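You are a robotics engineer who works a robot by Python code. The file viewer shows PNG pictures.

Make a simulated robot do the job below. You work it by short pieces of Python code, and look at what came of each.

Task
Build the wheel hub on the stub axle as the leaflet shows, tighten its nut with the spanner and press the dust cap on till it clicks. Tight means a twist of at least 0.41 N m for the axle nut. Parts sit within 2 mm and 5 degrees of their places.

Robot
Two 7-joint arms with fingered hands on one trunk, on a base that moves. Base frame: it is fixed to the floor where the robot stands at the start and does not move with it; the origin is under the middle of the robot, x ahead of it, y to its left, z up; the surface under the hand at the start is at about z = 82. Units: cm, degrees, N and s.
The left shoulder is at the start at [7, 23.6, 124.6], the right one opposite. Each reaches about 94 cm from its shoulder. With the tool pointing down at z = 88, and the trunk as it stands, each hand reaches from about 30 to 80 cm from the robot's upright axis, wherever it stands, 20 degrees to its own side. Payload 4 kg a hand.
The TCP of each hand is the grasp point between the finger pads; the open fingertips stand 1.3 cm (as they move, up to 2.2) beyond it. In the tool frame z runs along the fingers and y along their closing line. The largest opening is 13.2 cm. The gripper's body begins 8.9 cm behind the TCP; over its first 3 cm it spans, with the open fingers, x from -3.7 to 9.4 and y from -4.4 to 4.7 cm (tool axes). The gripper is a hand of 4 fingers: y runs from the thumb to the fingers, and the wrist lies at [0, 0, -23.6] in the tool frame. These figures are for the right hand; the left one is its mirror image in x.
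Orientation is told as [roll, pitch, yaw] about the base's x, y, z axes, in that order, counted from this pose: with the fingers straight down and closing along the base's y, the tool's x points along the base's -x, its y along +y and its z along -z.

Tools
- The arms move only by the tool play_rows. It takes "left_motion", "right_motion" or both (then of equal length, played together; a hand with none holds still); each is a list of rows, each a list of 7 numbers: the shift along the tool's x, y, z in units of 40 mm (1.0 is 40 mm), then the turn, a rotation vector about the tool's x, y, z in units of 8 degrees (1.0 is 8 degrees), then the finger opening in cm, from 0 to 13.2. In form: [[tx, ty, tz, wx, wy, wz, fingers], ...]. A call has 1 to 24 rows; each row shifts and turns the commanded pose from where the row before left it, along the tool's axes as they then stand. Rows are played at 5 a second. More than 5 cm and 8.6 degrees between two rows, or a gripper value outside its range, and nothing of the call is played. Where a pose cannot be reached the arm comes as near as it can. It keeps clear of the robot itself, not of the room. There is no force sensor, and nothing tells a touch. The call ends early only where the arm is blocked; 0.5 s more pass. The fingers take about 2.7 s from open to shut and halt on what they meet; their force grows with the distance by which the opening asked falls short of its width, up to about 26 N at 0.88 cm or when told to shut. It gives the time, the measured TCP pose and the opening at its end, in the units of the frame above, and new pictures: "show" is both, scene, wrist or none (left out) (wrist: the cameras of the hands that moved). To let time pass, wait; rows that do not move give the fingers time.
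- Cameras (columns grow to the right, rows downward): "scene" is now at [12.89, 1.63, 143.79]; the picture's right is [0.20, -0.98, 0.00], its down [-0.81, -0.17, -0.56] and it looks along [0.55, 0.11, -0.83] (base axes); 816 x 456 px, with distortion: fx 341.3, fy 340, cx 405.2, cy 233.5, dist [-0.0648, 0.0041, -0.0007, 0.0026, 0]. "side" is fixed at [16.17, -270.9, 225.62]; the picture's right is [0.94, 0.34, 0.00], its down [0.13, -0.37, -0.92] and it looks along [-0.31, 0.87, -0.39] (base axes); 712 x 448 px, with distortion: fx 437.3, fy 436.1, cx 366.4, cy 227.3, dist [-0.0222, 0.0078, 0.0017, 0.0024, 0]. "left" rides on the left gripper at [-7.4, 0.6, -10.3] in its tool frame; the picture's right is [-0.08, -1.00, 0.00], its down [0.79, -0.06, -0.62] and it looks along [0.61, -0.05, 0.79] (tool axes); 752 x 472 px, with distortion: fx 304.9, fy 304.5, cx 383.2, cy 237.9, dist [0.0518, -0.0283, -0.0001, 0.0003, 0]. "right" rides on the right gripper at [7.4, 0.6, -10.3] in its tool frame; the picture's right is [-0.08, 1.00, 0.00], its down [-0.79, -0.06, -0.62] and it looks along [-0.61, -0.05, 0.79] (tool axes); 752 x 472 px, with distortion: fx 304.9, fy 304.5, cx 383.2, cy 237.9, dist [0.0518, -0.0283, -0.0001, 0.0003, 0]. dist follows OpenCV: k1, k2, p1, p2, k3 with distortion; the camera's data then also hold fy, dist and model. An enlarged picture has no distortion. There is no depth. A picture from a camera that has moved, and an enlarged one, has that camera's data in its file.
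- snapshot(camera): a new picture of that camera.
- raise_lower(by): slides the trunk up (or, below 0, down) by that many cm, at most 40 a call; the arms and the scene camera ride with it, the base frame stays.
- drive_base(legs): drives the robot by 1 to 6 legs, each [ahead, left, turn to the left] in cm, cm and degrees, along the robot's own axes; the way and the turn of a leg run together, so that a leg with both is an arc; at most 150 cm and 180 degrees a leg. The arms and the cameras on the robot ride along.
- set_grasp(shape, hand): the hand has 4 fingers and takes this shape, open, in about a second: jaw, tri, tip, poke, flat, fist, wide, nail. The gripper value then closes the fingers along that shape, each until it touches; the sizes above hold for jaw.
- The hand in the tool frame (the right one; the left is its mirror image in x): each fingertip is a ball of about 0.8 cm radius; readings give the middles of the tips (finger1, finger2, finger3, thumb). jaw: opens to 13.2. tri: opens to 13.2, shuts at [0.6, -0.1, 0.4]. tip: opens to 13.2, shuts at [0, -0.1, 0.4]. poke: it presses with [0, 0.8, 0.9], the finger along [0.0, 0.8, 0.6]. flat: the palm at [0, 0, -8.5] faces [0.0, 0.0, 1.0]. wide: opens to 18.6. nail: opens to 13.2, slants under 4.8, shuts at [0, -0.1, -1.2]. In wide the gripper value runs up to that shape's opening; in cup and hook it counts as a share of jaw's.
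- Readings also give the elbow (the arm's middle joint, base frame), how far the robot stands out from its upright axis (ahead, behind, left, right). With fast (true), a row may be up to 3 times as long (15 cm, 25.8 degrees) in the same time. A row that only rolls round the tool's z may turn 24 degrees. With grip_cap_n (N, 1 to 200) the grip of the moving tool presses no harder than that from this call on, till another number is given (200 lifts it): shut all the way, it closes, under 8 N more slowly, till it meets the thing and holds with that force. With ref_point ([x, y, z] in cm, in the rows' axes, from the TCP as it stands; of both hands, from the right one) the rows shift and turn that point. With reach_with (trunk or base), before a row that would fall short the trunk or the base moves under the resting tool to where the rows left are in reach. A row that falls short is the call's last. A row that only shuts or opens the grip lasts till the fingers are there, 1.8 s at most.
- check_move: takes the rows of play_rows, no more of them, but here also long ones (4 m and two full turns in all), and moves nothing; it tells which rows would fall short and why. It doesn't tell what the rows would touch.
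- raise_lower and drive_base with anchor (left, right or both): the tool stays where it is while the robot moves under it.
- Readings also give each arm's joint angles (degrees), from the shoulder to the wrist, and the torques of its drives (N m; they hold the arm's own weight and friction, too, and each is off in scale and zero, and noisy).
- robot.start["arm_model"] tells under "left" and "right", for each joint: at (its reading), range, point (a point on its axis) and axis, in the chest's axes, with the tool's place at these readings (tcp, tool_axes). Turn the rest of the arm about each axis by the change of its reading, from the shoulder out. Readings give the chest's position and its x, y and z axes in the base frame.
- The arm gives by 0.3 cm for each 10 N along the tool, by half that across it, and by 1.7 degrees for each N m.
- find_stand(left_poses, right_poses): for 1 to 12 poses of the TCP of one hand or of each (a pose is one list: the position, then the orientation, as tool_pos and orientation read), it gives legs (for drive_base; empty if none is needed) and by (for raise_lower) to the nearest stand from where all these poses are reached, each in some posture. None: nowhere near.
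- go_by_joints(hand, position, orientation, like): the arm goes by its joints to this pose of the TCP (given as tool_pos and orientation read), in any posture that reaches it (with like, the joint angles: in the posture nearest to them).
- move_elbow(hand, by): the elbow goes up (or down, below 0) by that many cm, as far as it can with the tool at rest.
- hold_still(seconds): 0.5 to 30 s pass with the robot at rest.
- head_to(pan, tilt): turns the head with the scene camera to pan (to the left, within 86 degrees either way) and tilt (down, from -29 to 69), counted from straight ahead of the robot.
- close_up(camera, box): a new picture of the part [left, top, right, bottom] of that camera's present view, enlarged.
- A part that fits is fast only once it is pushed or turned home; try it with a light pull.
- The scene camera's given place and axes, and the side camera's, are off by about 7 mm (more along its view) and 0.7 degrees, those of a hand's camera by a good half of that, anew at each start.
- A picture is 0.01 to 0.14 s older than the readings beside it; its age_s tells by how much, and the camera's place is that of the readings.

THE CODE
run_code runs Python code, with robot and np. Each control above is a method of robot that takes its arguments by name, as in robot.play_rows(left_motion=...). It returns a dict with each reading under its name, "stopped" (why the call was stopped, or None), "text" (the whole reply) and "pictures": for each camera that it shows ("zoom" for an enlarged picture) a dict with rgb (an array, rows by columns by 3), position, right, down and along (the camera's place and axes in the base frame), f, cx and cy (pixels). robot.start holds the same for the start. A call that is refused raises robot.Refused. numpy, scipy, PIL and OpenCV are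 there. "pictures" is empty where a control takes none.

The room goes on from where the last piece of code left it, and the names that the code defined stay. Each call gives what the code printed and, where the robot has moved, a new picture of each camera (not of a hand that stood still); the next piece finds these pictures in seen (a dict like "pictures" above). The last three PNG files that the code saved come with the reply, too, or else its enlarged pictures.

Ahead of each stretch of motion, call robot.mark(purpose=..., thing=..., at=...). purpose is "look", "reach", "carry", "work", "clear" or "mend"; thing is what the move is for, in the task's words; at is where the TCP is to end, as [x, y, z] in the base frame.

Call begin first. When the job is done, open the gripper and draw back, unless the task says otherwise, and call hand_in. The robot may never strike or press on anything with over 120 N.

Request:
begin()

```text
The code runs in /workdir/runs/start0.
time_s: 0.0
left_tool_pos: [41.94, 24.16, 116.3]
left_orientation: [-0.1, 0.1, 0.0]
left_finger_gap: 13.2
left_shape: jaw
left_fingertips: [[-2.27, 7.42, 0.5], [0.01, 7.44, 0.53], [2.29, 7.38, 0.49], [-0.08, -7.61, 0.44]]
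left_joint angles: [148.6, 45.0, -119.7, 120.9, -83.7, 40.7, -112.6]
left_joint torques: [12.42, -5.96, 7.44, -4.68, 0.02, -0.08, -0.04]
left_elbow: [22.03, 46.32, 146.51]
right_tool_pos: [53.17, -9.98, 119.47]
right_orientation: [-0.1, 0.0, 0.0]
right_finger_gap: 13.2
right_shape: jaw
right_fingertips: [[2.24, 7.38, 0.44], [0.03, 7.44, 0.49], [-2.34, 7.32, 0.53], [0.01, -7.5, 0.43]]
right_joint angles: [137.2, 15.8, -115.7, 86.9, -83.7, 45.2, 63.1]
right_joint torques: [15.8, 0.74, 5.96, -6.77, 0.23, 0.16, -0.19]
right_elbow: [31.28, -30.4, 148.77]
trunk travel left (down, up): [-72.5, 21.5]
robot x, y, heading: [-0.1, 0.12, -0.0]
stands out: [58.6, 28.8, 54.2, 38.0]
chest position: [0.39, 0.05, 124.65]
chest axes: [[1.0, 0.0, -0.0032], [0.0, 1.0, -0.0008], [0.0032, 0.0008, 1.0]]
head pan, tilt: [11.5, 55.8]
at 0 s; pictures: scene, right, left, side
```

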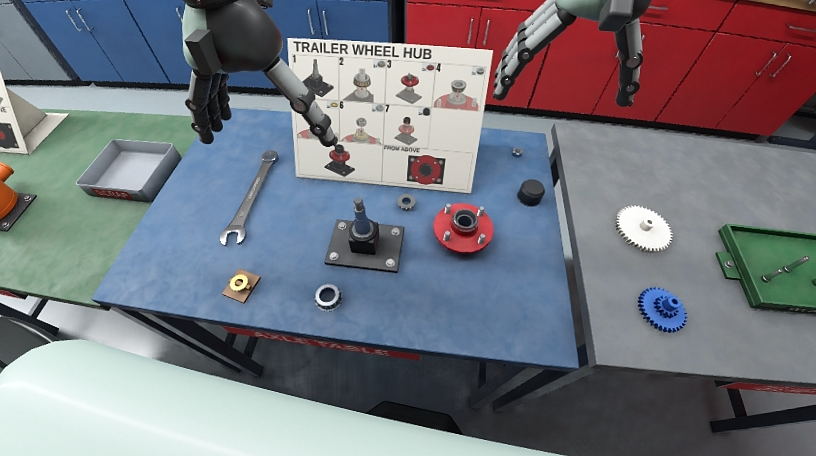

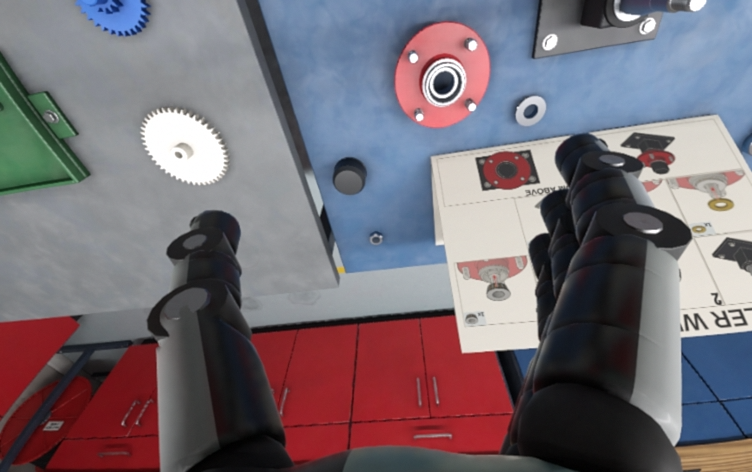

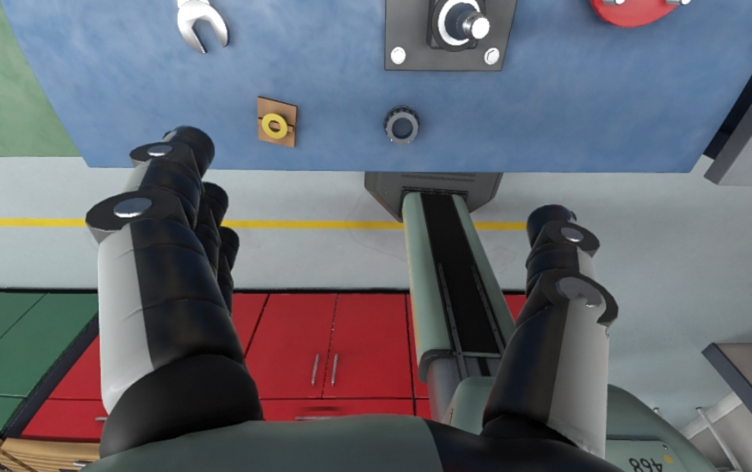

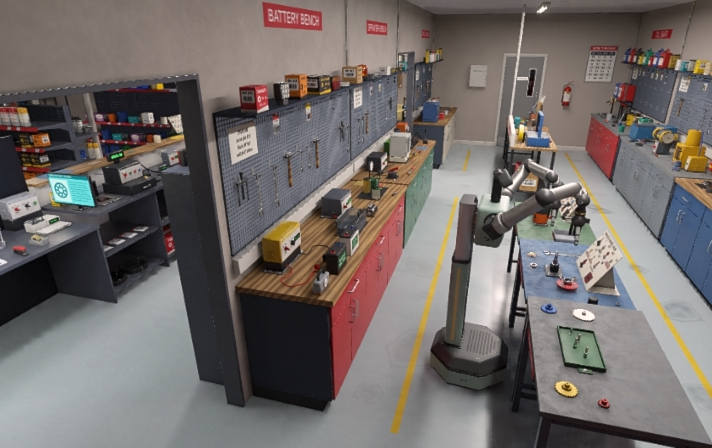

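```python
from PIL import Image
import cv2
def save(p,name):
    Image.fromarray(p['rgb'].astype(np.uint8)).save(name)
r=robot.close_up(camera='scene',box=[280,30,500,200]); save(r['pictures']['zoom'],'a.png')
print(r['text'])
print({k:v for k,v in r['pictures']['zoom'].items() if k!='rgb'}, r['pictures']['zoom']['rgb'].shape)
r=robot.close_up(camera='scene',box=[290,55,400,140]); save(r['pictures']['zoom'],'b.png')
r=robot.close_up(camera='scene',box=[380,55,490,140]); save(r['pictures']['zoom'],'c.png')
print(robot.start.keys())
print(robot.start['arm_model'])
```

```text
2.55 times; it has an f, cx and cy of its own
{'position': array([ 12.89,   1.63, 143.79]), 'right': array([ 1.999e-01, -9.798e-01,  1.000e-04]), 'down': array([-0.8123, -0.1658, -0.5591]), 'along': array([ 0.5479,  0.1117, -0.8291]), 'f': 869.3, 'cx': 450.1, 'cy': 538.3, 'age_s': 0.045} (453, 816, 3)
dict_keys(['stopped', 'text', 'time_s', 'left_tool_pos', 'left_orientation', 'left_finger_gap', 'left_shape', 'left_fingertips', 'left_joint angles', 'left_joint torques', 'left_elbow', 'right_tool_pos', 'right_orientation', 'right_finger_gap', 'right_shape', 'right_fingertips', 'right_joint angles', 'right_joint torques', 'right_elbow', 'trunk travel left (down, up)', 'robot x, y, heading', 'stands out', 'chest position', 'chest axes', 'head pan, tilt', 'pictures', 'arm_model'])
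{'left': {'at': [148.55, 45.04, -119.73, 120.88, -83.74, 40.72, -112.64], 'range': [[-66.0, 170.0], [-23.0, 147.0], [-147.0, 147.0], [2.0, 144.0], [-84.0, 84.0], [-115.0, 115.0], [-172.0, 172.0]], 'point': [[6.6, 16.13, 0.06], [6.6, 23.46, 0.07], [10.42, 30.83, 6.37], [21.67, 46.09, 21.91], [36.44, 22.08, 21.7], [41.19, 24.06, 15.78], [41.22, 24.06, 10.28]], 'axis': [[0.0, -1.0, -0.0008], [-0.8548, -0.0004, 0.519], [-0.3667, -0.7071, -0.6046], [0.5601, 0.351, -0.7504], [-0.696, -0.2918, -0.6561], [-0.3855, 0.9227, -0.0015], [-0.0051, -0.0005, 1.0]], 'slides': [False, False, False, False, False, False, False], 'tcp': [41.32, 24.07, -7.86], 'tool_axes': [[-1.0, -0.0006, -0.0051], [-0.0006, 1.0, 0.0005], [0.0051, 0.0005, -1.0]]}, 'right': {'at': [137.16, 15.81, -115.7, 86.91, -83.69, 45.16, 63.12], 'range': [[-66.0, 170.0], [-23.0, 147.0], [-147.0, 147.0], [2.0, 144.0], [-84.0, 84.0], [-115.0, 115.0], [-172.0, 172.0]], 'point': [[6.6, -16.32, 0.04], [6.6, -23.65, 0.03], [13.39, -26.49, 7.4], [30.77, -30.41, 24.25], [47.29, -7.56, 24.4], [52.28, -10.08, 18.9], [52.31, -10.08, 13.4]], 'axis': [[0.0, -1.0, -0.0008], [0.7354, 0.0005, -0.6776], [0.652, -0.273, 0.7074], [-0.5826, 0.4167, 0.6978], [0.6248, -0.3193, 0.7125], [0.4525, 0.8918, 0.0028], [0.0056, 0.0003, -1.0]], 'slides': [False, False, False, False, False, False, False], 'tcp': [52.42, -10.07, -4.74], 'tool_axes': [[-1.0, 0.0004, -0.0056], [0.0004, 1.0, 0.0003], [0.0056, 0.0003, -1.0]]}}
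at 0 s; pictures: a.png, b.png, c.png
```

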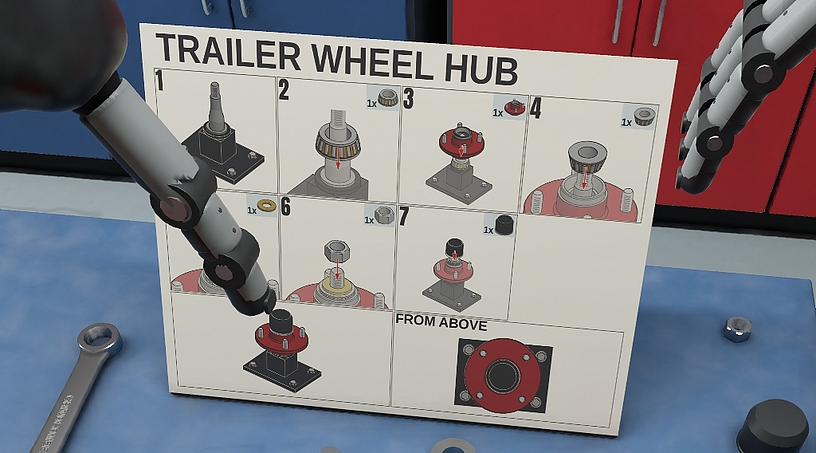

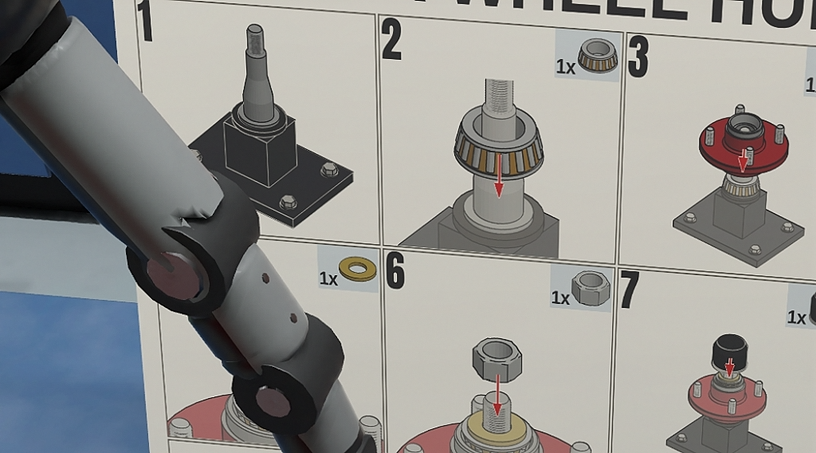

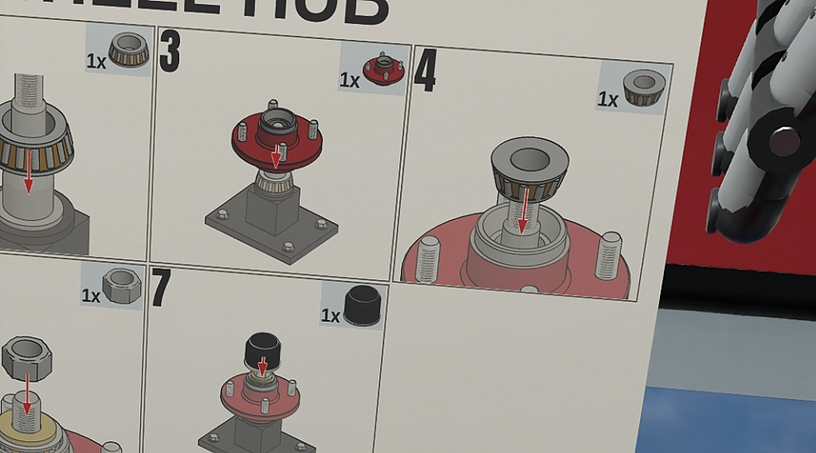

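```python
Z={}
def zoom(cam,box,name):
    r=robot.close_up(camera=cam,box=box); p=r['pictures']['zoom']; save(p,name+'.png'); Z[name]=p
    print(name,r['text'][:40],p['f'],p['cx'],p['cy'],p['rgb'].shape)
    return p
zoom('scene',[305,190,440,280],'s_axle')
zoom('scene',[415,180,555,260],'s_hub')
zoom('scene',[215,250,355,325],'s_brg')
```

```text
s_axle 4.97 times; it has an f, cx and cy of it 1695.0 572.5 218.5 (453, 816, 3)
s_hub 5.57 times; it has an f, cx and cy of it 1902.4 -41.2 302.2 (453, 816, 3)
s_brg 5.59 times; it has an f, cx and cy of it 1908.1 1097.4 -85.1 (453, 816, 3)
at 0 s; pictures: s_axle.png, s_hub.png, s_brg.png
```

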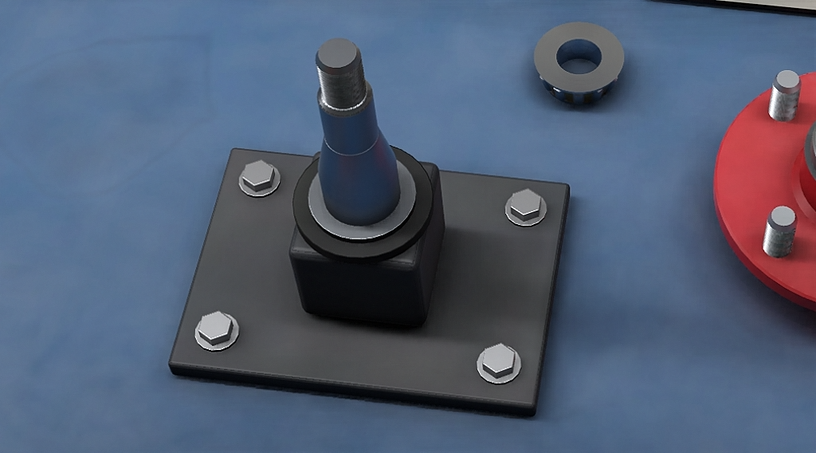

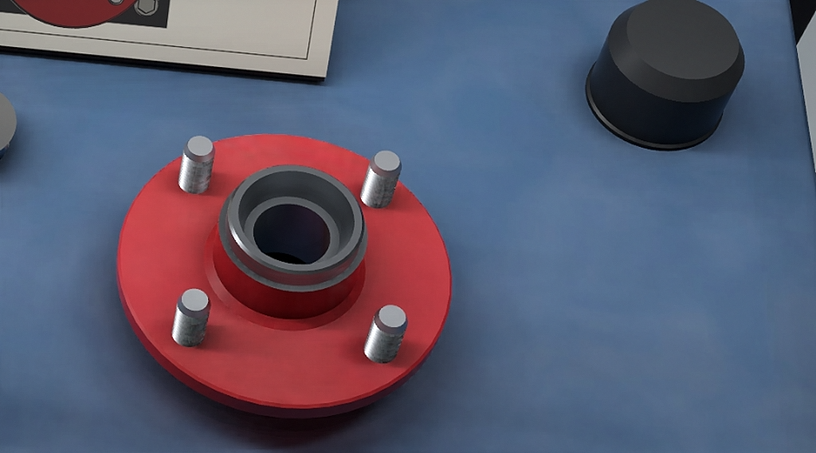

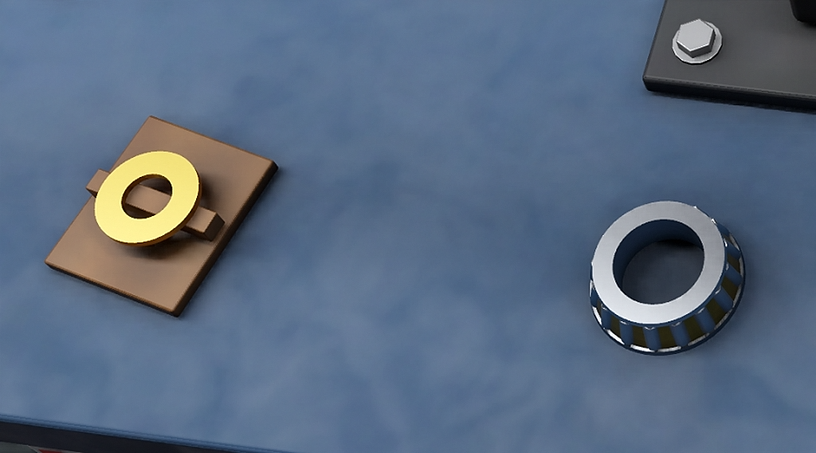

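```python
zoom('right',[385,15,565,135],'r_hub')
zoom('right',[300,145,440,255],'r_cap')
zoom('left',[240,80,440,160],'l_brg')
```

```text
r_hub 4.00 times; it has an f, cx and cy of it 1221.0 15.1 876.6 (472, 752, 3)
r_cap 4.30 times; it has an f, cx and cy of it 1310.4 432.1 398.0 (472, 752, 3)
l_brg 3.80 times; it has an f, cx and cy of it 1157.6 537.3 678.5 (472, 752, 3)
at 0 s; pictures: r_hub.png, r_cap.png, l_brg.png
```

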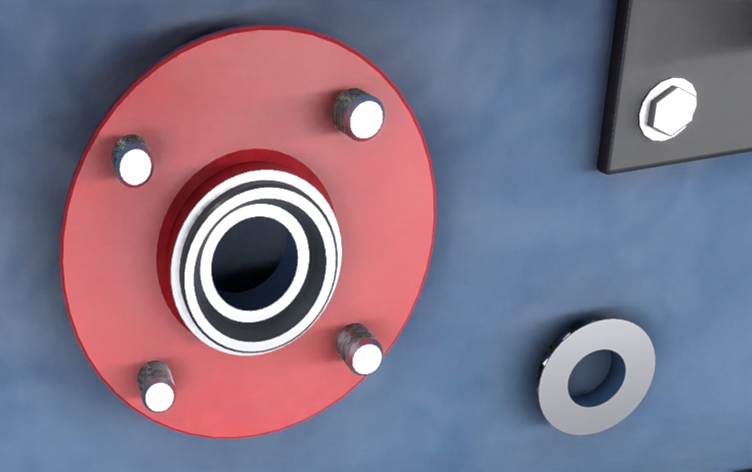

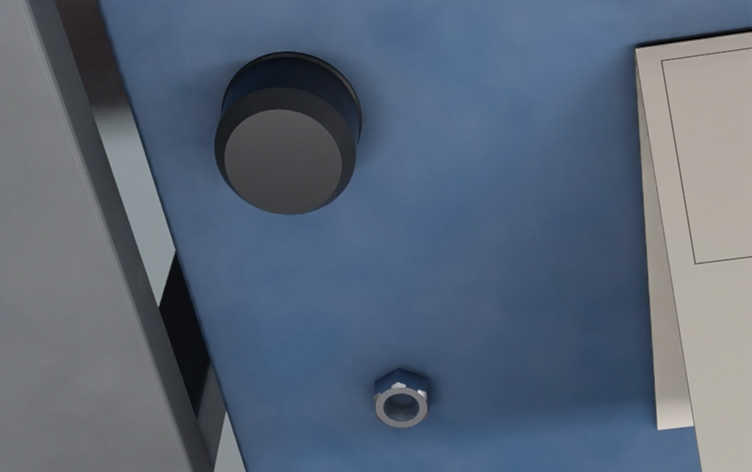

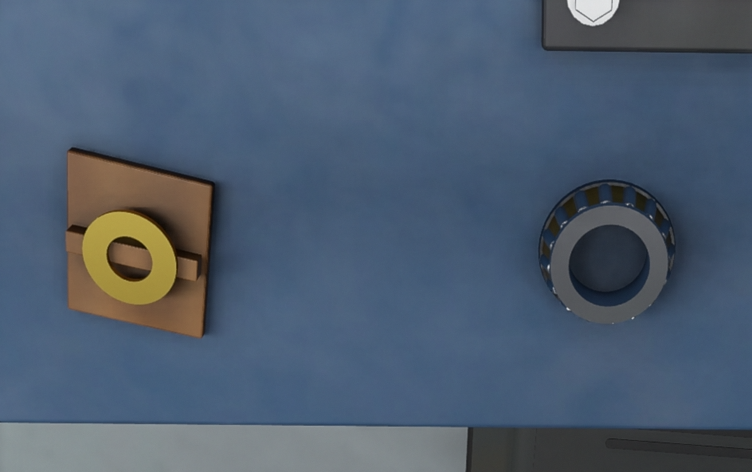

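```python
zoom('scene',[190,140,320,255],'s_span')
zoom('scene',[470,135,590,210],'s_nut')
zoom('right',[440,110,752,360],'r_leaf')
```

```text
s_span 3.79 times; it has an f, cx and cy of it 1292.0 993.2 367.7 (453, 816, 3)
s_nut 5.85 times; it has an f, cx and cy of it 1998.2 -333.8 591.0 (453, 816, 3)
r_leaf 1.90 times; it has an f, cx and cy of it 579.8 -15.6 241.0 (472, 752, 3)
at 0 s; pictures: s_span.png, s_nut.png, r_leaf.png
```

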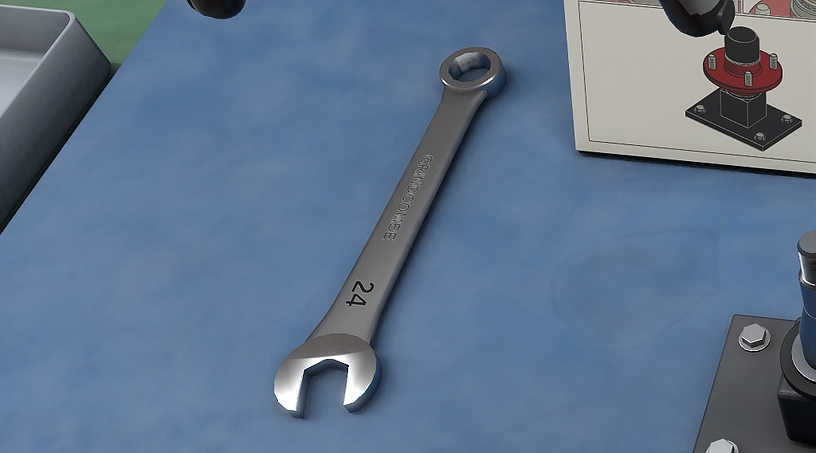

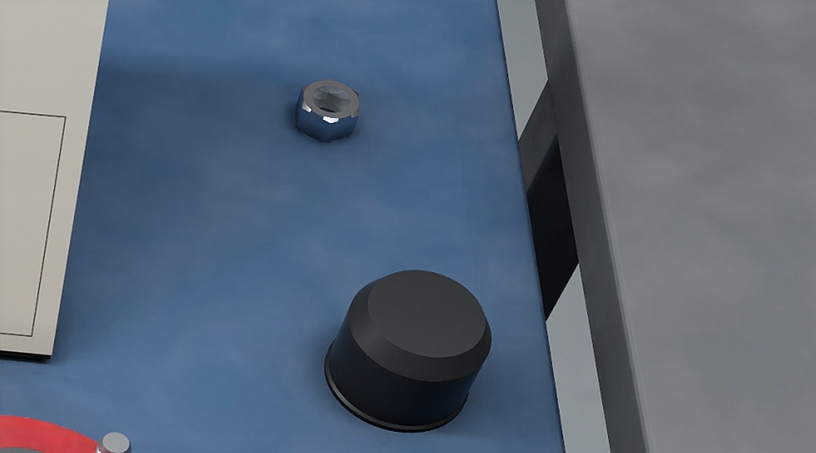

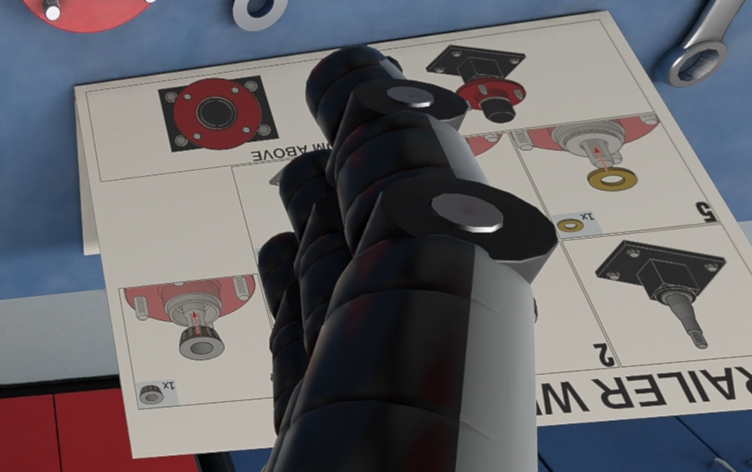

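```python
zoom('left',[375,0,525,90],'l_axle')
zoom('right',[520,0,720,90],'r_axle')
zoom('left',[150,0,270,70],'l_span')
def ray(p,u,v):
    d=np.array(p['along'])+np.array(p['right'])*(u-p['cx'])/p['f']+np.array(p['down'])*(v-p['cy'])/p['f']
    return np.array(p['position'],float),d/np.linalg.norm(d)
def tri(*obs):
    A=np.zeros((3,3));b=np.zeros(3);R=[]
    for n,u,v in obs:
        o,d=ray(Z[n],u,v);M=np.eye(3)-np.outer(d,d);A+=M;b+=M@o;R.append((o,M))
    X=np.linalg.solve(A,b)
    return X.round(2),[round(float(np.linalg.norm(M@(X-o))),2) for o,M in R]
def onz(n,u,v,z):
    o,d=ray(Z[n],u,v);return (o+d*(z-o[2])/d[2]).round(2)
def proj(n,X):
    p=Z[n] if isinstance(n,str) else n
    d=np.array(X,float)-p['position'];z=d@p['along']
    return np.stack([p['cx']+p['f']*(d@p['right'])/z,p['cy']+p['f']*(d@p['down'])/z],-1)
print('studs')
for a,b in [((199,146),(367,358)),((386,161),(158,397)),((194,300),(366,119)),((392,316),(135,167))]:
    print(tri(('s_hub',*a),('r_hub',*b)))
print('outer',tri(('s_axle',579,56),('r_hub',597,377)))
print('bolt',tri(('s_axle',526,203),('r_hub',673,108)))
print('cap',tri(('s_nut',427,313),('r_cap',283,162)))
print('nut',tri(('s_nut',330,98),('r_cap',401,407)))
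print('washer',tri(('s_brg',147,197),('l_brg',129,258)))
print('inner',tri(('s_brg',659,262),('l_brg',610,264)))
for n in ['l_axle','r_axle']: print({k:v for k,v in Z[n].items() if k!='rgb'})
print({k:v for k,v in robot.start['pictures']['left'].items() if k!='rgb'})
```

```text
l_axle 5.10 times; it has an f, cx and cy of it 1555.1 41.3 1201.7 (472, 752, 3)
r_axle 3.71 times; it has an f, cx and cy of it 1131.2 -495.8 939.1 (472, 752, 3)
l_span 6.40 times; it has an f, cx and cy of it 1951.2 1460.6 1507.1 (472, 752, 3)
studs
(array([57.76,  1.43, 88.56]), [0.37, 0.37])
(array([58.36, -5.35, 88.76]), [0.31, 0.31])
(array([51.1 ,  0.74, 88.34]), [0.31, 0.31])
(array([51.73, -6.05, 88.58]), [0.23, 0.23])
outer (array([60.21, 10.67, 84.76]), [0.46, 0.46])
bolt (array([52.08, 11.32, 84.62]), [0.42, 0.42])
cap (array([ 67.01, -16.05,  88.57]), [0.17, 0.17])
nut (array([ 79.57, -12.9 ,  87.03]), [0.38, 0.38])
washer (array([34.44, 38.93, 84.11]), [0.32, 0.32])
inner (array([35.67, 21.25, 84.01]), [0.08, 0.08])
{'position': array([ 49.65,  24.94, 126.59]), 'right': array([ 7.79e-02, -9.97e-01,  2.00e-04]), 'down': array([-0.7842, -0.0612,  0.6174]), 'along': array([-0.6155, -0.0482, -0.7867]), 'f': 1555.1, 'cx': 41.3, 'cy': 1201.7, 'age_s': 0.044}
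{'position': array([ 45.74,  -9.31, 129.75]), 'right': array([ 0.0767,  0.9971, -0.001 ]), 'down': array([ 0.786 , -0.0598,  0.6155]), 'along': array([ 0.6135, -0.048 , -0.7882]), 'f': 1131.2, 'cx': -495.8, 'cy': 939.1, 'age_s': 0.039}
{'position': array([ 49.65,  24.94, 126.59]), 'right': array([ 7.79e-02, -9.97e-01,  2.00e-04]), 'down': array([-0.7842, -0.0612,  0.6174]), 'along': array([-0.6155, -0.0482, -0.7867]), 'f': 304.9, 'cx': 383.2, 'cy': 237.9, 'fy': 304.5, 'dist': array([ 0.0518, -0.0283, -0.0001,  0.0003,  0.    ]), 'model': 'radial', 'age_s': 0.044}
at 0 s; pictures: l_axle.png, r_axle.png, l_span.png
```

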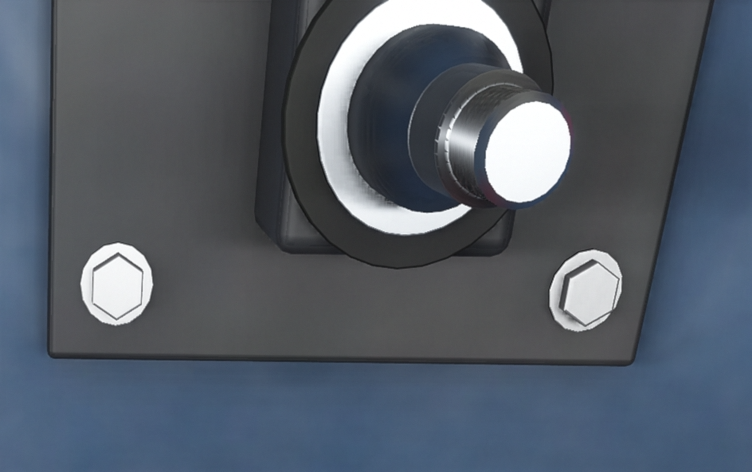

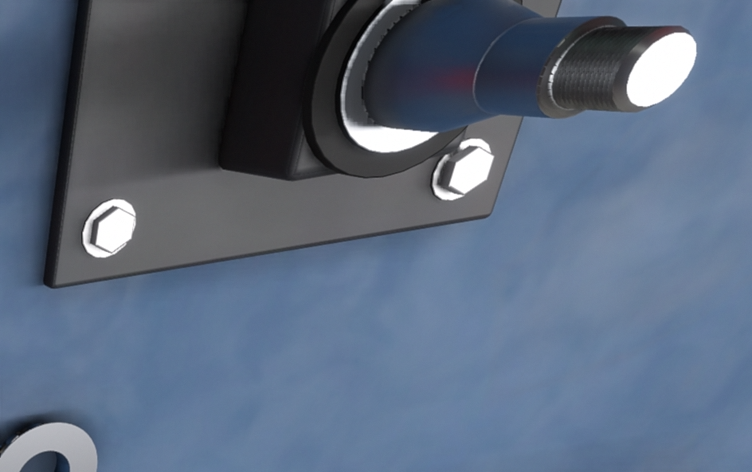

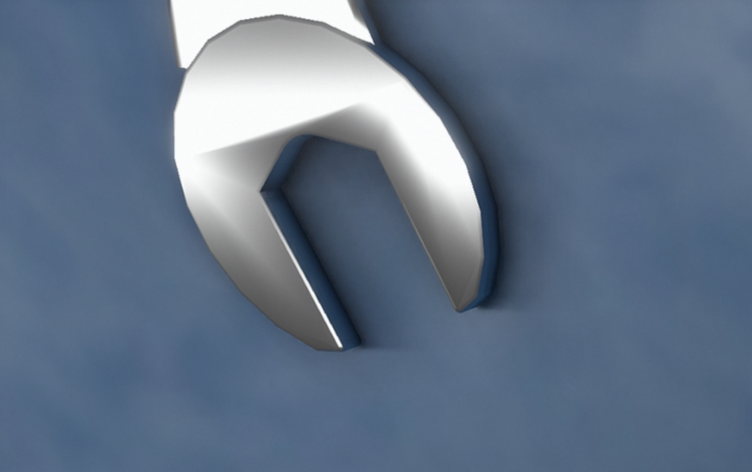

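```python
print('axle top',tri(('s_axle',339,54),('l_axle',528,151),('r_axle',662,69)))
print('axle top l r',tri(('l_axle',528,151),('r_axle',662,69)))
print('bolt nl',tri(('s_axle',215,327),('l_axle',117,286)))
print('bolt nr',tri(('s_axle',499,358),('l_axle',592,292)))
print('bolt fl',tri(('s_axle',259,174),('r_axle',471,169)))
print('bolt fr',tri(('s_axle',526,203),('r_axle',116,229)))
zoom('scene',[330,192,400,257],'s_axle2')
zoom('side',[520,235,610,305],'side1')
zoom('right',[640,100,752,190],'r_span')
```

```text
axle top (array([48.21, 17.11, 97.53]), [0.38, 0.13, 0.4])
axle top l r (array([48.08, 17.11, 96.99]), [0.07, 0.07])
bolt nl (array([44.11, 22.75, 84.32]), [0.05, 0.05])
bolt nr (array([44.96, 11.31, 84.19]), [0.15, 0.15])
bolt fl (array([51.37, 22.92, 84.36]), [0.44, 0.44])
bolt fr (array([52.12, 11.37, 84.6 ]), [0.37, 0.37])
s_axle2 6.90 times; it has an f, cx and cy of it 2354.0 686.6 288.7 (453, 816, 3)
side1 6.38 times; it has an f, cx and cy of it 2788.4 -912.3 -48.0 (449, 712, 3)
r_span 5.25 times; it has an f, cx and cy of it 1599.7 -1239.2 716.9 (472, 752, 3)
at 0 s; pictures: s_axle2.png, side1.png, r_span.png
```

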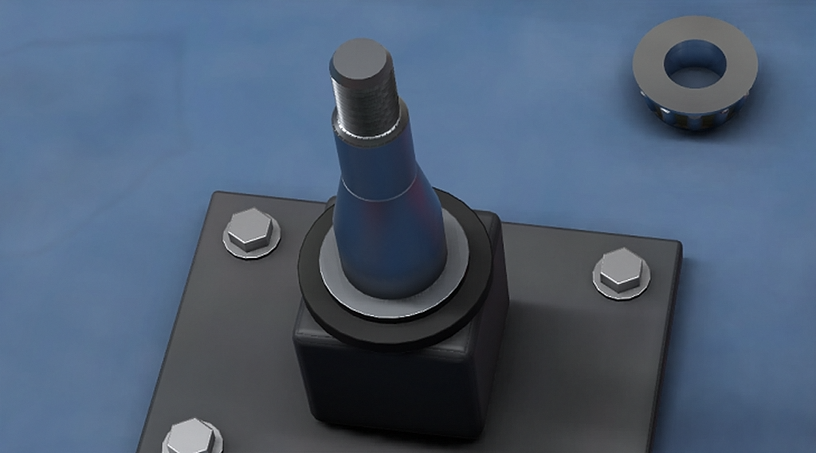

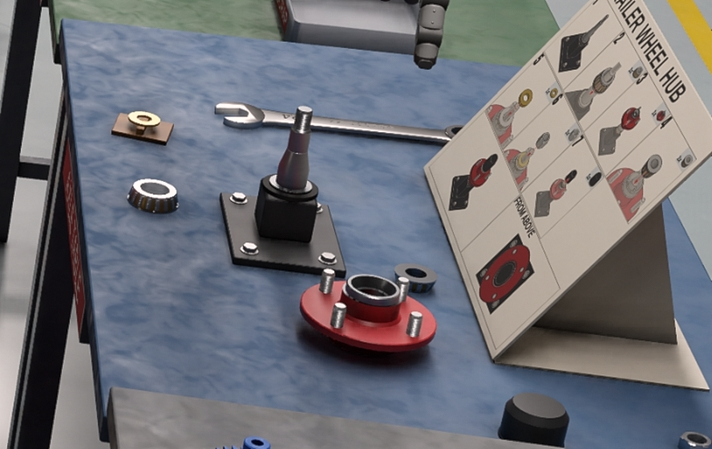

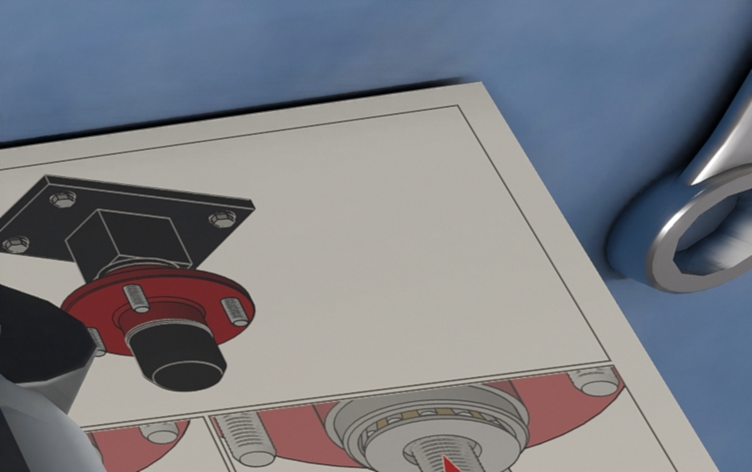

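```python
from scipy.optimize import least_squares
from scipy.spatial.transform import Rotation as Rot
from scipy.ndimage import map_coordinates, gaussian_filter
CAM={}
for n in Z: CAM[n]={'s':'scene','l':'left','r':'right'}[n[0]] if n!='side1' else 'side'
def zoom(cam,box,name):
    r=robot.close_up(camera=cam,box=[float(b) for b in box]); p=r['pictures']['zoom']; save(p,name+'.png'); Z[name]=p; CAM[name]=cam
    return p
CORR={c:np.zeros(6) for c in ['scene','left','right','side']}
def campose(n,corr=None):
    p=Z[n];c=(corr or CORR)[CAM[n]]
    R=np.stack([p['right'],p['down'],p['along']],1).astype(float)
    U,_,Vt=np.linalg.svd(R);R=U@Vt
    return np.array(p['position'],float)+R@c[:3], R@Rot.from_rotvec(np.radians(c[3:])).as_matrix()
def proj(n,X,corr=None):
    o,R=campose(n,corr);p=Z[n];d=(np.array(X,float)-o)@R
    return np.stack([p['cx']+p['f']*d[...,0]/d[...,2],p['cy']+p['f']*d[...,1]/d[...,2]],-1)
def rays(n,uv,corr=None):
    o,R=campose(n,corr);p=Z[n];uv=np.atleast_2d(np.array(uv,float))
    d=np.stack([(uv[:,0]-p['cx'])/p['f'],(uv[:,1]-p['cy'])/p['f'],np.ones(len(uv))],1)@R.T
    return o,d/np.linalg.norm(d,axis=1,keepdims=True)
def onz(n,uv,z,corr=None):
    o,d=rays(n,uv,corr);return (o+d*((z-o[2])/d[:,2])[:,None]).squeeze()
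def tri(*obs):
    A=np.zeros((3,3));b=np.zeros(3);R=[]
    for n,u,v in obs:
        o,d=rays(n,(u,v));d=d[0];M=np.eye(3)-np.outer(d,d);A+=M;b+=M@o;R.append((o,M))
    X=np.linalg.solve(A,b)
    return X.round(2),[round(float(np.linalg.norm(M@(X-o))),2) for o,M in R]
OBS={
'st1':[('s_hub',199,146),('r_hub',367,358)],'st2':[('s_hub',386,161),('r_hub',158,397)],
'st3':[('s_hub',194,300),('r_hub',366,119)],'st4':[('s_hub',392,316),('r_hub',135,167)],
'outer':[('s_axle',579,56),('r_hub',597,377)],'cap':[('s_nut',427,313),('r_cap',283,162)],
'nut':[('s_nut',330,98),('r_cap',401,407)],'washer':[('s_brg',147,197),('l_brg',129,258)],
'inner':[('s_brg',659,262),('l_brg',610,264)],
'top':[('s_axle',339,54),('l_axle',528,151),('r_axle',662,69)],
'bnl':[('s_axle',215,326),('l_axle',117,286)],'bnr':[('s_axle',499,357),('l_axle',592,292)],
'bfl':[('s_axle',259,173),('r_axle',471,169)],'bfr':[('s_axle',526,202),('r_axle',116,229),('r_hub',675,108)]}
def BA(verbose=True):
    names=list(OBS);X0=np.array([tri(*OBS[k])[0] for k in names]);cams=['scene','left','right']
    def un(x):
        c={k:x[6*i:6*i+6] for i,k in enumerate(cams)};c['side']=np.zeros(6);return c,dict(zip(names,x[18:].reshape(-1,3)))
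    def f(x):
        c,P=un(x);r=[]
        for k in names:
            for n,u,v in OBS[k]:
                o,_=campose(n,c);dist=np.linalg.norm(P[k]-o)
                sig=np.hypot(1.0,0.03*Z[n]['f']/dist)
                r+=list((proj(n,P[k],c)-(u,v))/sig)
        r+=list(c['scene']/[.4,.4,.6,.4,.4,.4])+list(c['left']/[.22,.22,.3,.25,.25,.25])+list(c['right']/[.22,.22,.3,.25,.25,.25])
        B=np.array([P[k] for k in ['bnl','bnr','bfl','bfr']]);S=np.array([P['st%d'%i] for i in (1,2,3,4)])
        r+=list((B[:,2]-B[:,2].mean())/.02)+list((S[:,2]-S[:,2].mean())/.02)+list((B[:,:2].mean(0)-P['top'][:2])/.02)
        return np.array(r)
    s=least_squares(f,np.r_[np.concatenate([CORR[k] for k in cams]),X0.ravel()])
    c,P=un(s.x);CORR.update(c)
    if verbose:
        print('cost',s.cost,'maxres',np.abs(s.fun).max())
        for k in cams:print(k,c[k].round(2))
        for k in names:print(k,P[k].round(2))
    return P
P=BA()
def circ(n,pts,z):
    Q=onz(n,pts,z)[:,:2];A=np.c_[2*Q,np.ones(len(Q))];s=np.linalg.lstsq(A,(Q**2).sum(1),rcond=None)[0]
    return s[:2].round(2),round(2*float(np.sqrt(s[2]+s[0]**2+s[1]**2)),2)
print('plate corners bottom/top', tri(('s_axle',170,364),('l_axle',50,354)),tri(('s_axle',535,405),('l_axle',634,362)),tri(('s_axle',569,185),('r_axle',55,285)))
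```

```text
cost 7.643343484284986 maxres 1.423737309680415
scene [-0.08  0.27  0.68 -0.49  0.3   0.04]
left [-0.03  0.08 -0.29 -0.07  0.19 -0.02]
right [-0.05 -0.03  0.07 -0.36 -0.14 -0.07]
st1 [58.41  1.37 86.63]
st2 [59.14 -5.62 86.62]
st3 [51.46  0.65 86.63]
st4 [52.19 -6.31 86.63]
outer [60.78 10.75 83.02]
cap [ 69.03 -17.03  85.17]
nut [ 83.29 -13.87  82.59]
washer [34.17 38.94 83.08]
inner [35.37 20.98 83.08]
top [48.22 16.95 96.85]
bnl [44.01 22.53 83.12]
bnr [44.83 10.9  83.12]
bfl [51.6  23.   83.12]
bfr [52.41 11.41 83.12]
plate corners bottom/top (array([42.29, 24.03, 82.36]), [0.01, 0.01]) (array([43.33,  9.13, 82.46]), [0.05, 0.05]) (array([54.12,  9.9 , 82.49]), [0.04, 0.04])
at 0 s; pictures: none, as the robot has not moved
```

```python
def show(n,items,name,scale=1):
    im=Z[n]['rgb'].astype(np.uint8).copy()
    if scale!=1: im=cv2.resize(im,None,fx=scale,fy=scale,interpolation=cv2.INTER_CUBIC)
    for it in items:
        if len(it)==3: pts=np.array([it])
        else:
            t=np.linspace(0,2*np.pi,48,endpoint=False);pts=np.c_[it[0]+it[3]/2*np.cos(t),it[1]+it[3]/2*np.sin(t),np.full(48,it[2])]
        for u,v in (proj(n,pts)+.5)*scale-.5:
            if abs(u)<5000 and abs(v)<5000: cv2.circle(im,(int(round(u)),int(round(v))),1,(0,255,0),-1)
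    Image.fromarray(im).save(name)
zoom('side',[530,245,600,292],'side2');zoom('side',[565,270,635,317],'side3')
for n in ['side2','side3']:
    Image.fromarray(cv2.resize(Z[n]['rgb'].astype(np.uint8),None,fx=2,fy=2,interpolation=cv2.INTER_CUBIC)).save(n+'.png')
```

```text
at 0 s; pictures: side2.png, side3.png
```

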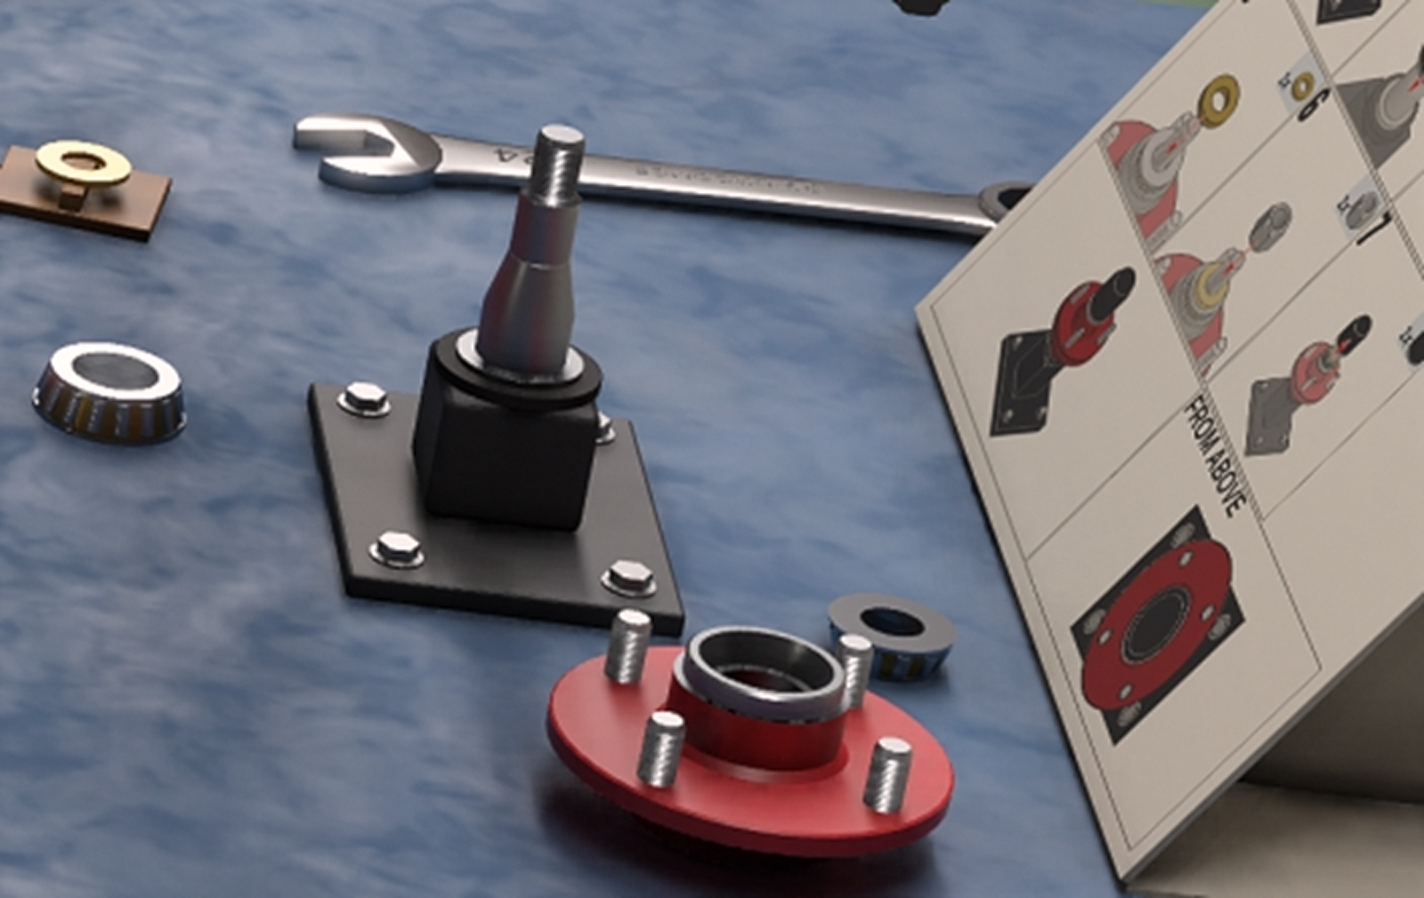

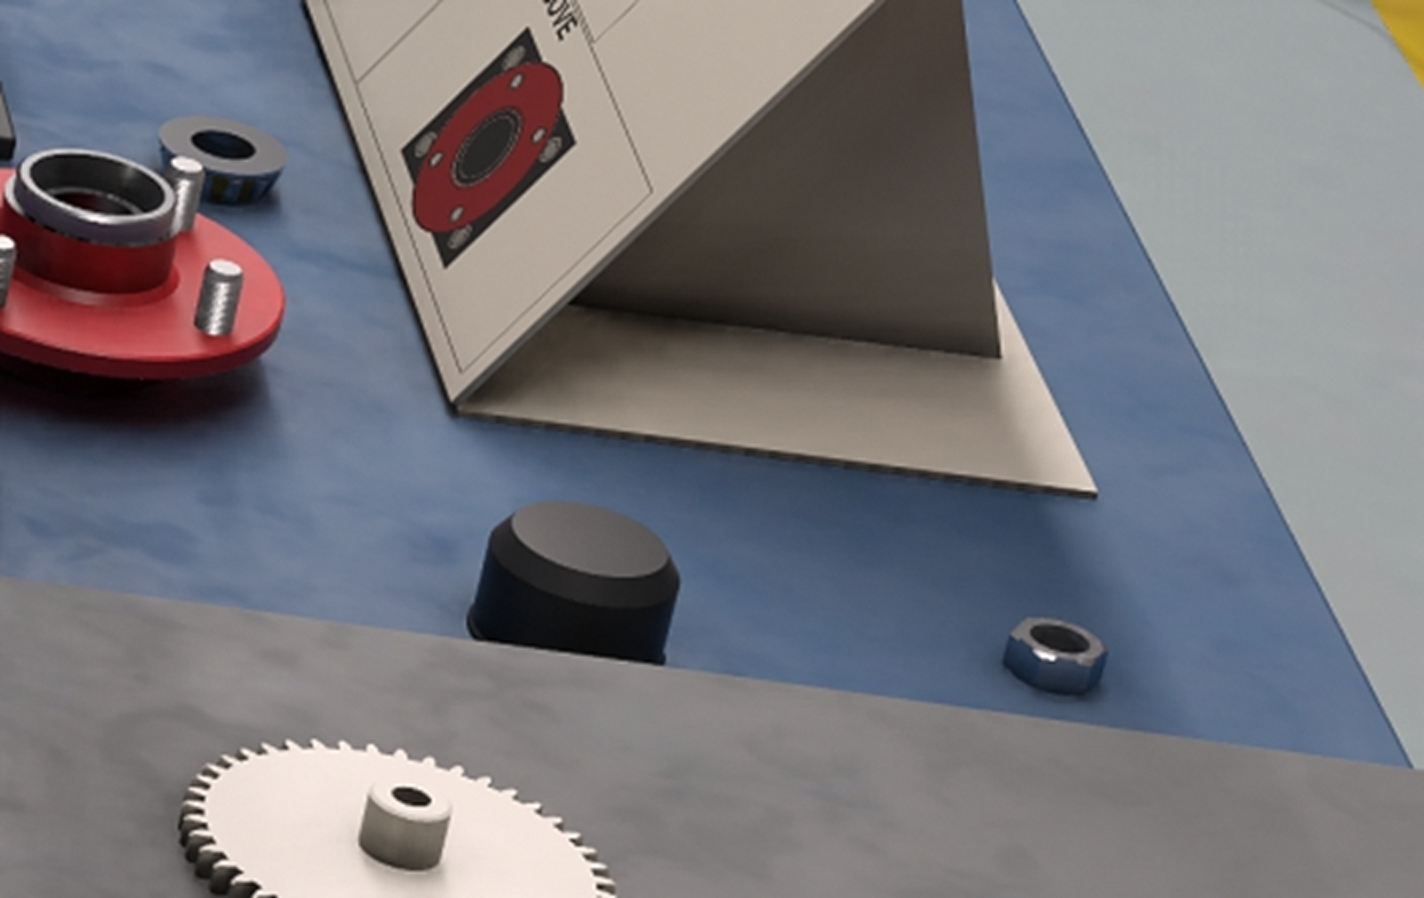

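```python
def h(n,u,v): return (n,u/2-.25,v/2-.25)
for k,o in dict(top=h('side2',561,134),st3=h('side2',632,617),st4=h('side2',666,719),st1=h('side2',855,642),st2=h('side2',895,746),outer=h('side2',892,622),inner=h('side2',114,371),washer=h('side2',83,161),bnl=h('side2',365,391),bnr=h('side2',398,541),bfr=h('side2',630,571),cap=h('side3',591,539),nut=h('side3',1059,638)).items(): OBS[k].append(o)
def BA(verbose=True):
    names=list(OBS);X0=np.array([tri(*OBS[k])[0] for k in names]);cams=['scene','left','right','side']
    def un(x):
        c={k:x[6*i:6*i+6] for i,k in enumerate(cams)};return c,dict(zip(names,x[24:].reshape(-1,3)))
    def f(x):
        c,P=un(x);r=[]
        for k in names:
            for n,u,v in OBS[k]:
                o,_=campose(n,c);dist=np.linalg.norm(P[k]-o)
                sig=np.hypot(0.8,0.03*Z[n]['f']/dist)
                r+=list((proj(n,P[k],c)-(u,v))/sig)
        for k in ['scene','side']: r+=list(c[k]/[.4,.4,.6,.4,.4,.4])
        for k in ['left','right']: r+=list(c[k]/[.22,.22,.3,.25,.25,.25])
        B=np.array([P[k] for k in ['bnl','bnr','bfl','bfr']]);S=np.array([P['st%d'%i] for i in (1,2,3,4)])
        r+=list((B[:,2]-B[:,2].mean())/.02)+list((S[:,2]-S[:,2].mean())/.02)+list((B[:,:2].mean(0)-P['top'][:2])/.02)
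        return np.array(r)
    s=least_squares(f,np.r_[np.concatenate([CORR[k] for k in cams]),X0.ravel()])
    c,P=un(s.x);CORR.update(c)
    if verbose:
        print('cost',s.cost,'maxres',np.abs(s.fun).max())
        for k in cams:print(k,c[k].round(2))
        for k in names:print(k,P[k].round(2))
    return P
P=BA()
def zat(n,uv,xy):
    o,d=rays(n,uv);d=d[0];t=((np.array(xy)-o[:2])@d[:2])/(d[:2]@d[:2]);return (o+t*d).round(2)
c=tri(('s_axle',535,405),('l_axle',634,362),h('side2',349,577));print('plate corner',c)
print('plate bottom',zat('s_axle',(533,416),c[0][:2]),zat('side2',h('side2',349,595)[1:],c[0][:2]))
print('inner top',circ('l_brg',[(551,264),(668,264),(610,206),(610,323)],P['inner'][2]),'bore',circ('l_brg',[(569,264),(650,264),(610,225),(610,305)],P['inner'][2]))
print('outer top',circ('s_axle2',[(633,64),(758,64),(695,16),(695,114)],P['outer'][2]),circ('s_axle2',[(664,64),(727,64),(695,40),(695,89)],P['outer'][2]))
print('washer',circ('l_brg',[(82,252),(177,263),(127,211),(134,304)],P['washer'][2]),circ('l_brg',[(107,256),(152,260),(128,237),(131,281)],P['washer'][2]))
print('axle tip',circ('l_axle',[(485,158),(571,143),(535,101),(520,202)],P['top'][2]))
```

```text
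cost 12.437228767725204 maxres 1.626887969732245
scene [-0.1   0.14  0.71 -0.52  0.36 -0.  ]
left [ 0.03  0.12 -0.33 -0.09  0.25 -0.04]
right [ 0.03 -0.08  0.04 -0.41 -0.21 -0.05]
side [ 0.03  0.19 -0.11 -0.2   0.29  0.09]
st1 [58.32  1.33 86.93]
st2 [59.04 -5.61 86.93]
st3 [51.4   0.62 86.93]
st4 [52.12 -6.3  86.93]
outer [60.75 10.7  83.17]
cap [ 68.9  -16.97  85.46]
nut [ 82.95 -13.82  83.  ]
washer [34.2  38.78 83.27]
inner [35.4  20.89 83.29]
top [48.22 16.88 96.98]
bnl [44.01 22.44 83.28]
bnr [44.84 10.84 83.28]
bfl [51.6  22.91 83.28]
bfr [52.4  11.36 83.28]
plate corner (array([43.34,  9.05, 82.54]), [0.08, 0.04, 0.05])
plate bottom [43.32  9.12 81.76] [43.42  9.04 81.81]
inner top (array([35.33, 20.89]), 4.37) bore (array([35.35, 20.89]), 3.01)
outer top (array([60.73, 10.7 ]), 4.08) (array([60.73, 10.7 ]), 2.05)
washer (array([34.18, 38.75]), 3.47) (array([34.15, 38.76]), 1.65)
axle tip (array([48.2 , 16.87]), 1.35)
at 0 s; pictures: none, as the robot has not moved
```

```python
def prof(n,uv,xy):
    # silhouette extreme point -> (radius,z)
    p=zat(n,uv,xy);return 'D %.2f z %.2f'%(2*np.linalg.norm(p[:2]-xy),p[2])
AX=P['top'][:2].copy()
for nm,uv in dict(thr=(536,150),sh1L=(520,196),sh1R=(580,203),c1L=(509,256),c1R=(571,262),c2L=(483,305),c2R=(576,315),seatL=(456,349),seatR=(585,363),discL=(433,355),discR=(602,374)).items(): print(nm,prof('side2',h('',*uv)[1:],AX))
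HUB=np.mean([P['st%d'%i] for i in (1,2,3,4)],0)[:2];print(HUB)
for nm,uv in dict(rimL=(686,653),rimR=(842,677),lipL=(674,668),lipR=(849,692),bossL=(667,718),bossR=(842,745),flL=(549,712),flR=(955,775)).items(): print(nm,prof('side2',h('',*uv)[1:],HUB))
CAP=P['cap'][:2]
for nm,uv in dict(topL=(512,527),topR=(670,552),shL=(490,548),shR=(681,578),botL=(468,622)).items(): print(nm,prof('side3',h('',*uv)[1:],CAP))
print('inner',prof('side2',h('',32,397)[1:],P['inner'][:2]),prof('side2',h('',188,420)[1:],P['inner'][:2]))
print('outer',prof('side2',h('',941,664)[1:],P['outer'][:2]))
print('leaflet corners',tri(h('side2',1122,879),('s_nut',52,356),('r_cap',636,46)), tri(h('side2',917,315),('s_span',578,151),('r_span',481,82)))
zoom('side',[570,225,640,300],'side4')
zoom('scene',[205,260,275,310],'s_washer')
zoom('scene',[430,195,500,262],'s_hub2')
```

```text
thr D 1.38 z 96.17
sh1L D 1.85 z 94.32
sh1R D 2.02 z 94.47
c1L D 1.83 z 91.96
c1R D 2.18 z 92.17
c2L D 2.89 z 89.90
c2R D 3.13 z 90.19
seatL D 4.08 z 88.02
seatR D 4.29 z 88.43
discL D 5.48 z 87.62
discR D 5.50 z 88.13
[55.21961745 -2.48918472]
rimL D 4.80 z 87.35
rimR D 4.63 z 87.71
lipL D 5.33 z 86.71
lipR D 5.22 z 87.23
bossL D 5.15 z 84.83
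bossR D 5.47 z 85.25
flL D 12.25 z 84.15
flR D 12.37 z 85.13
topL D 4.31 z 85.22
topR D 4.44 z 85.75
shL D 5.22 z 84.31
shR D 5.36 z 84.96
botL D 5.49 z 81.54
inner D 5.23 z 81.71 D 5.49 z 81.90
outer D 3.54 z 81.99
leaflet corners (array([66.78, -3.39, 82.18]), [0.09, 0.05, 0.07]) (array([63.81, 38.65, 81.95]), [0.06, 0.07, 0.12])
at 0 s; pictures: side4.png, s_washer.png, s_hub2.png
```

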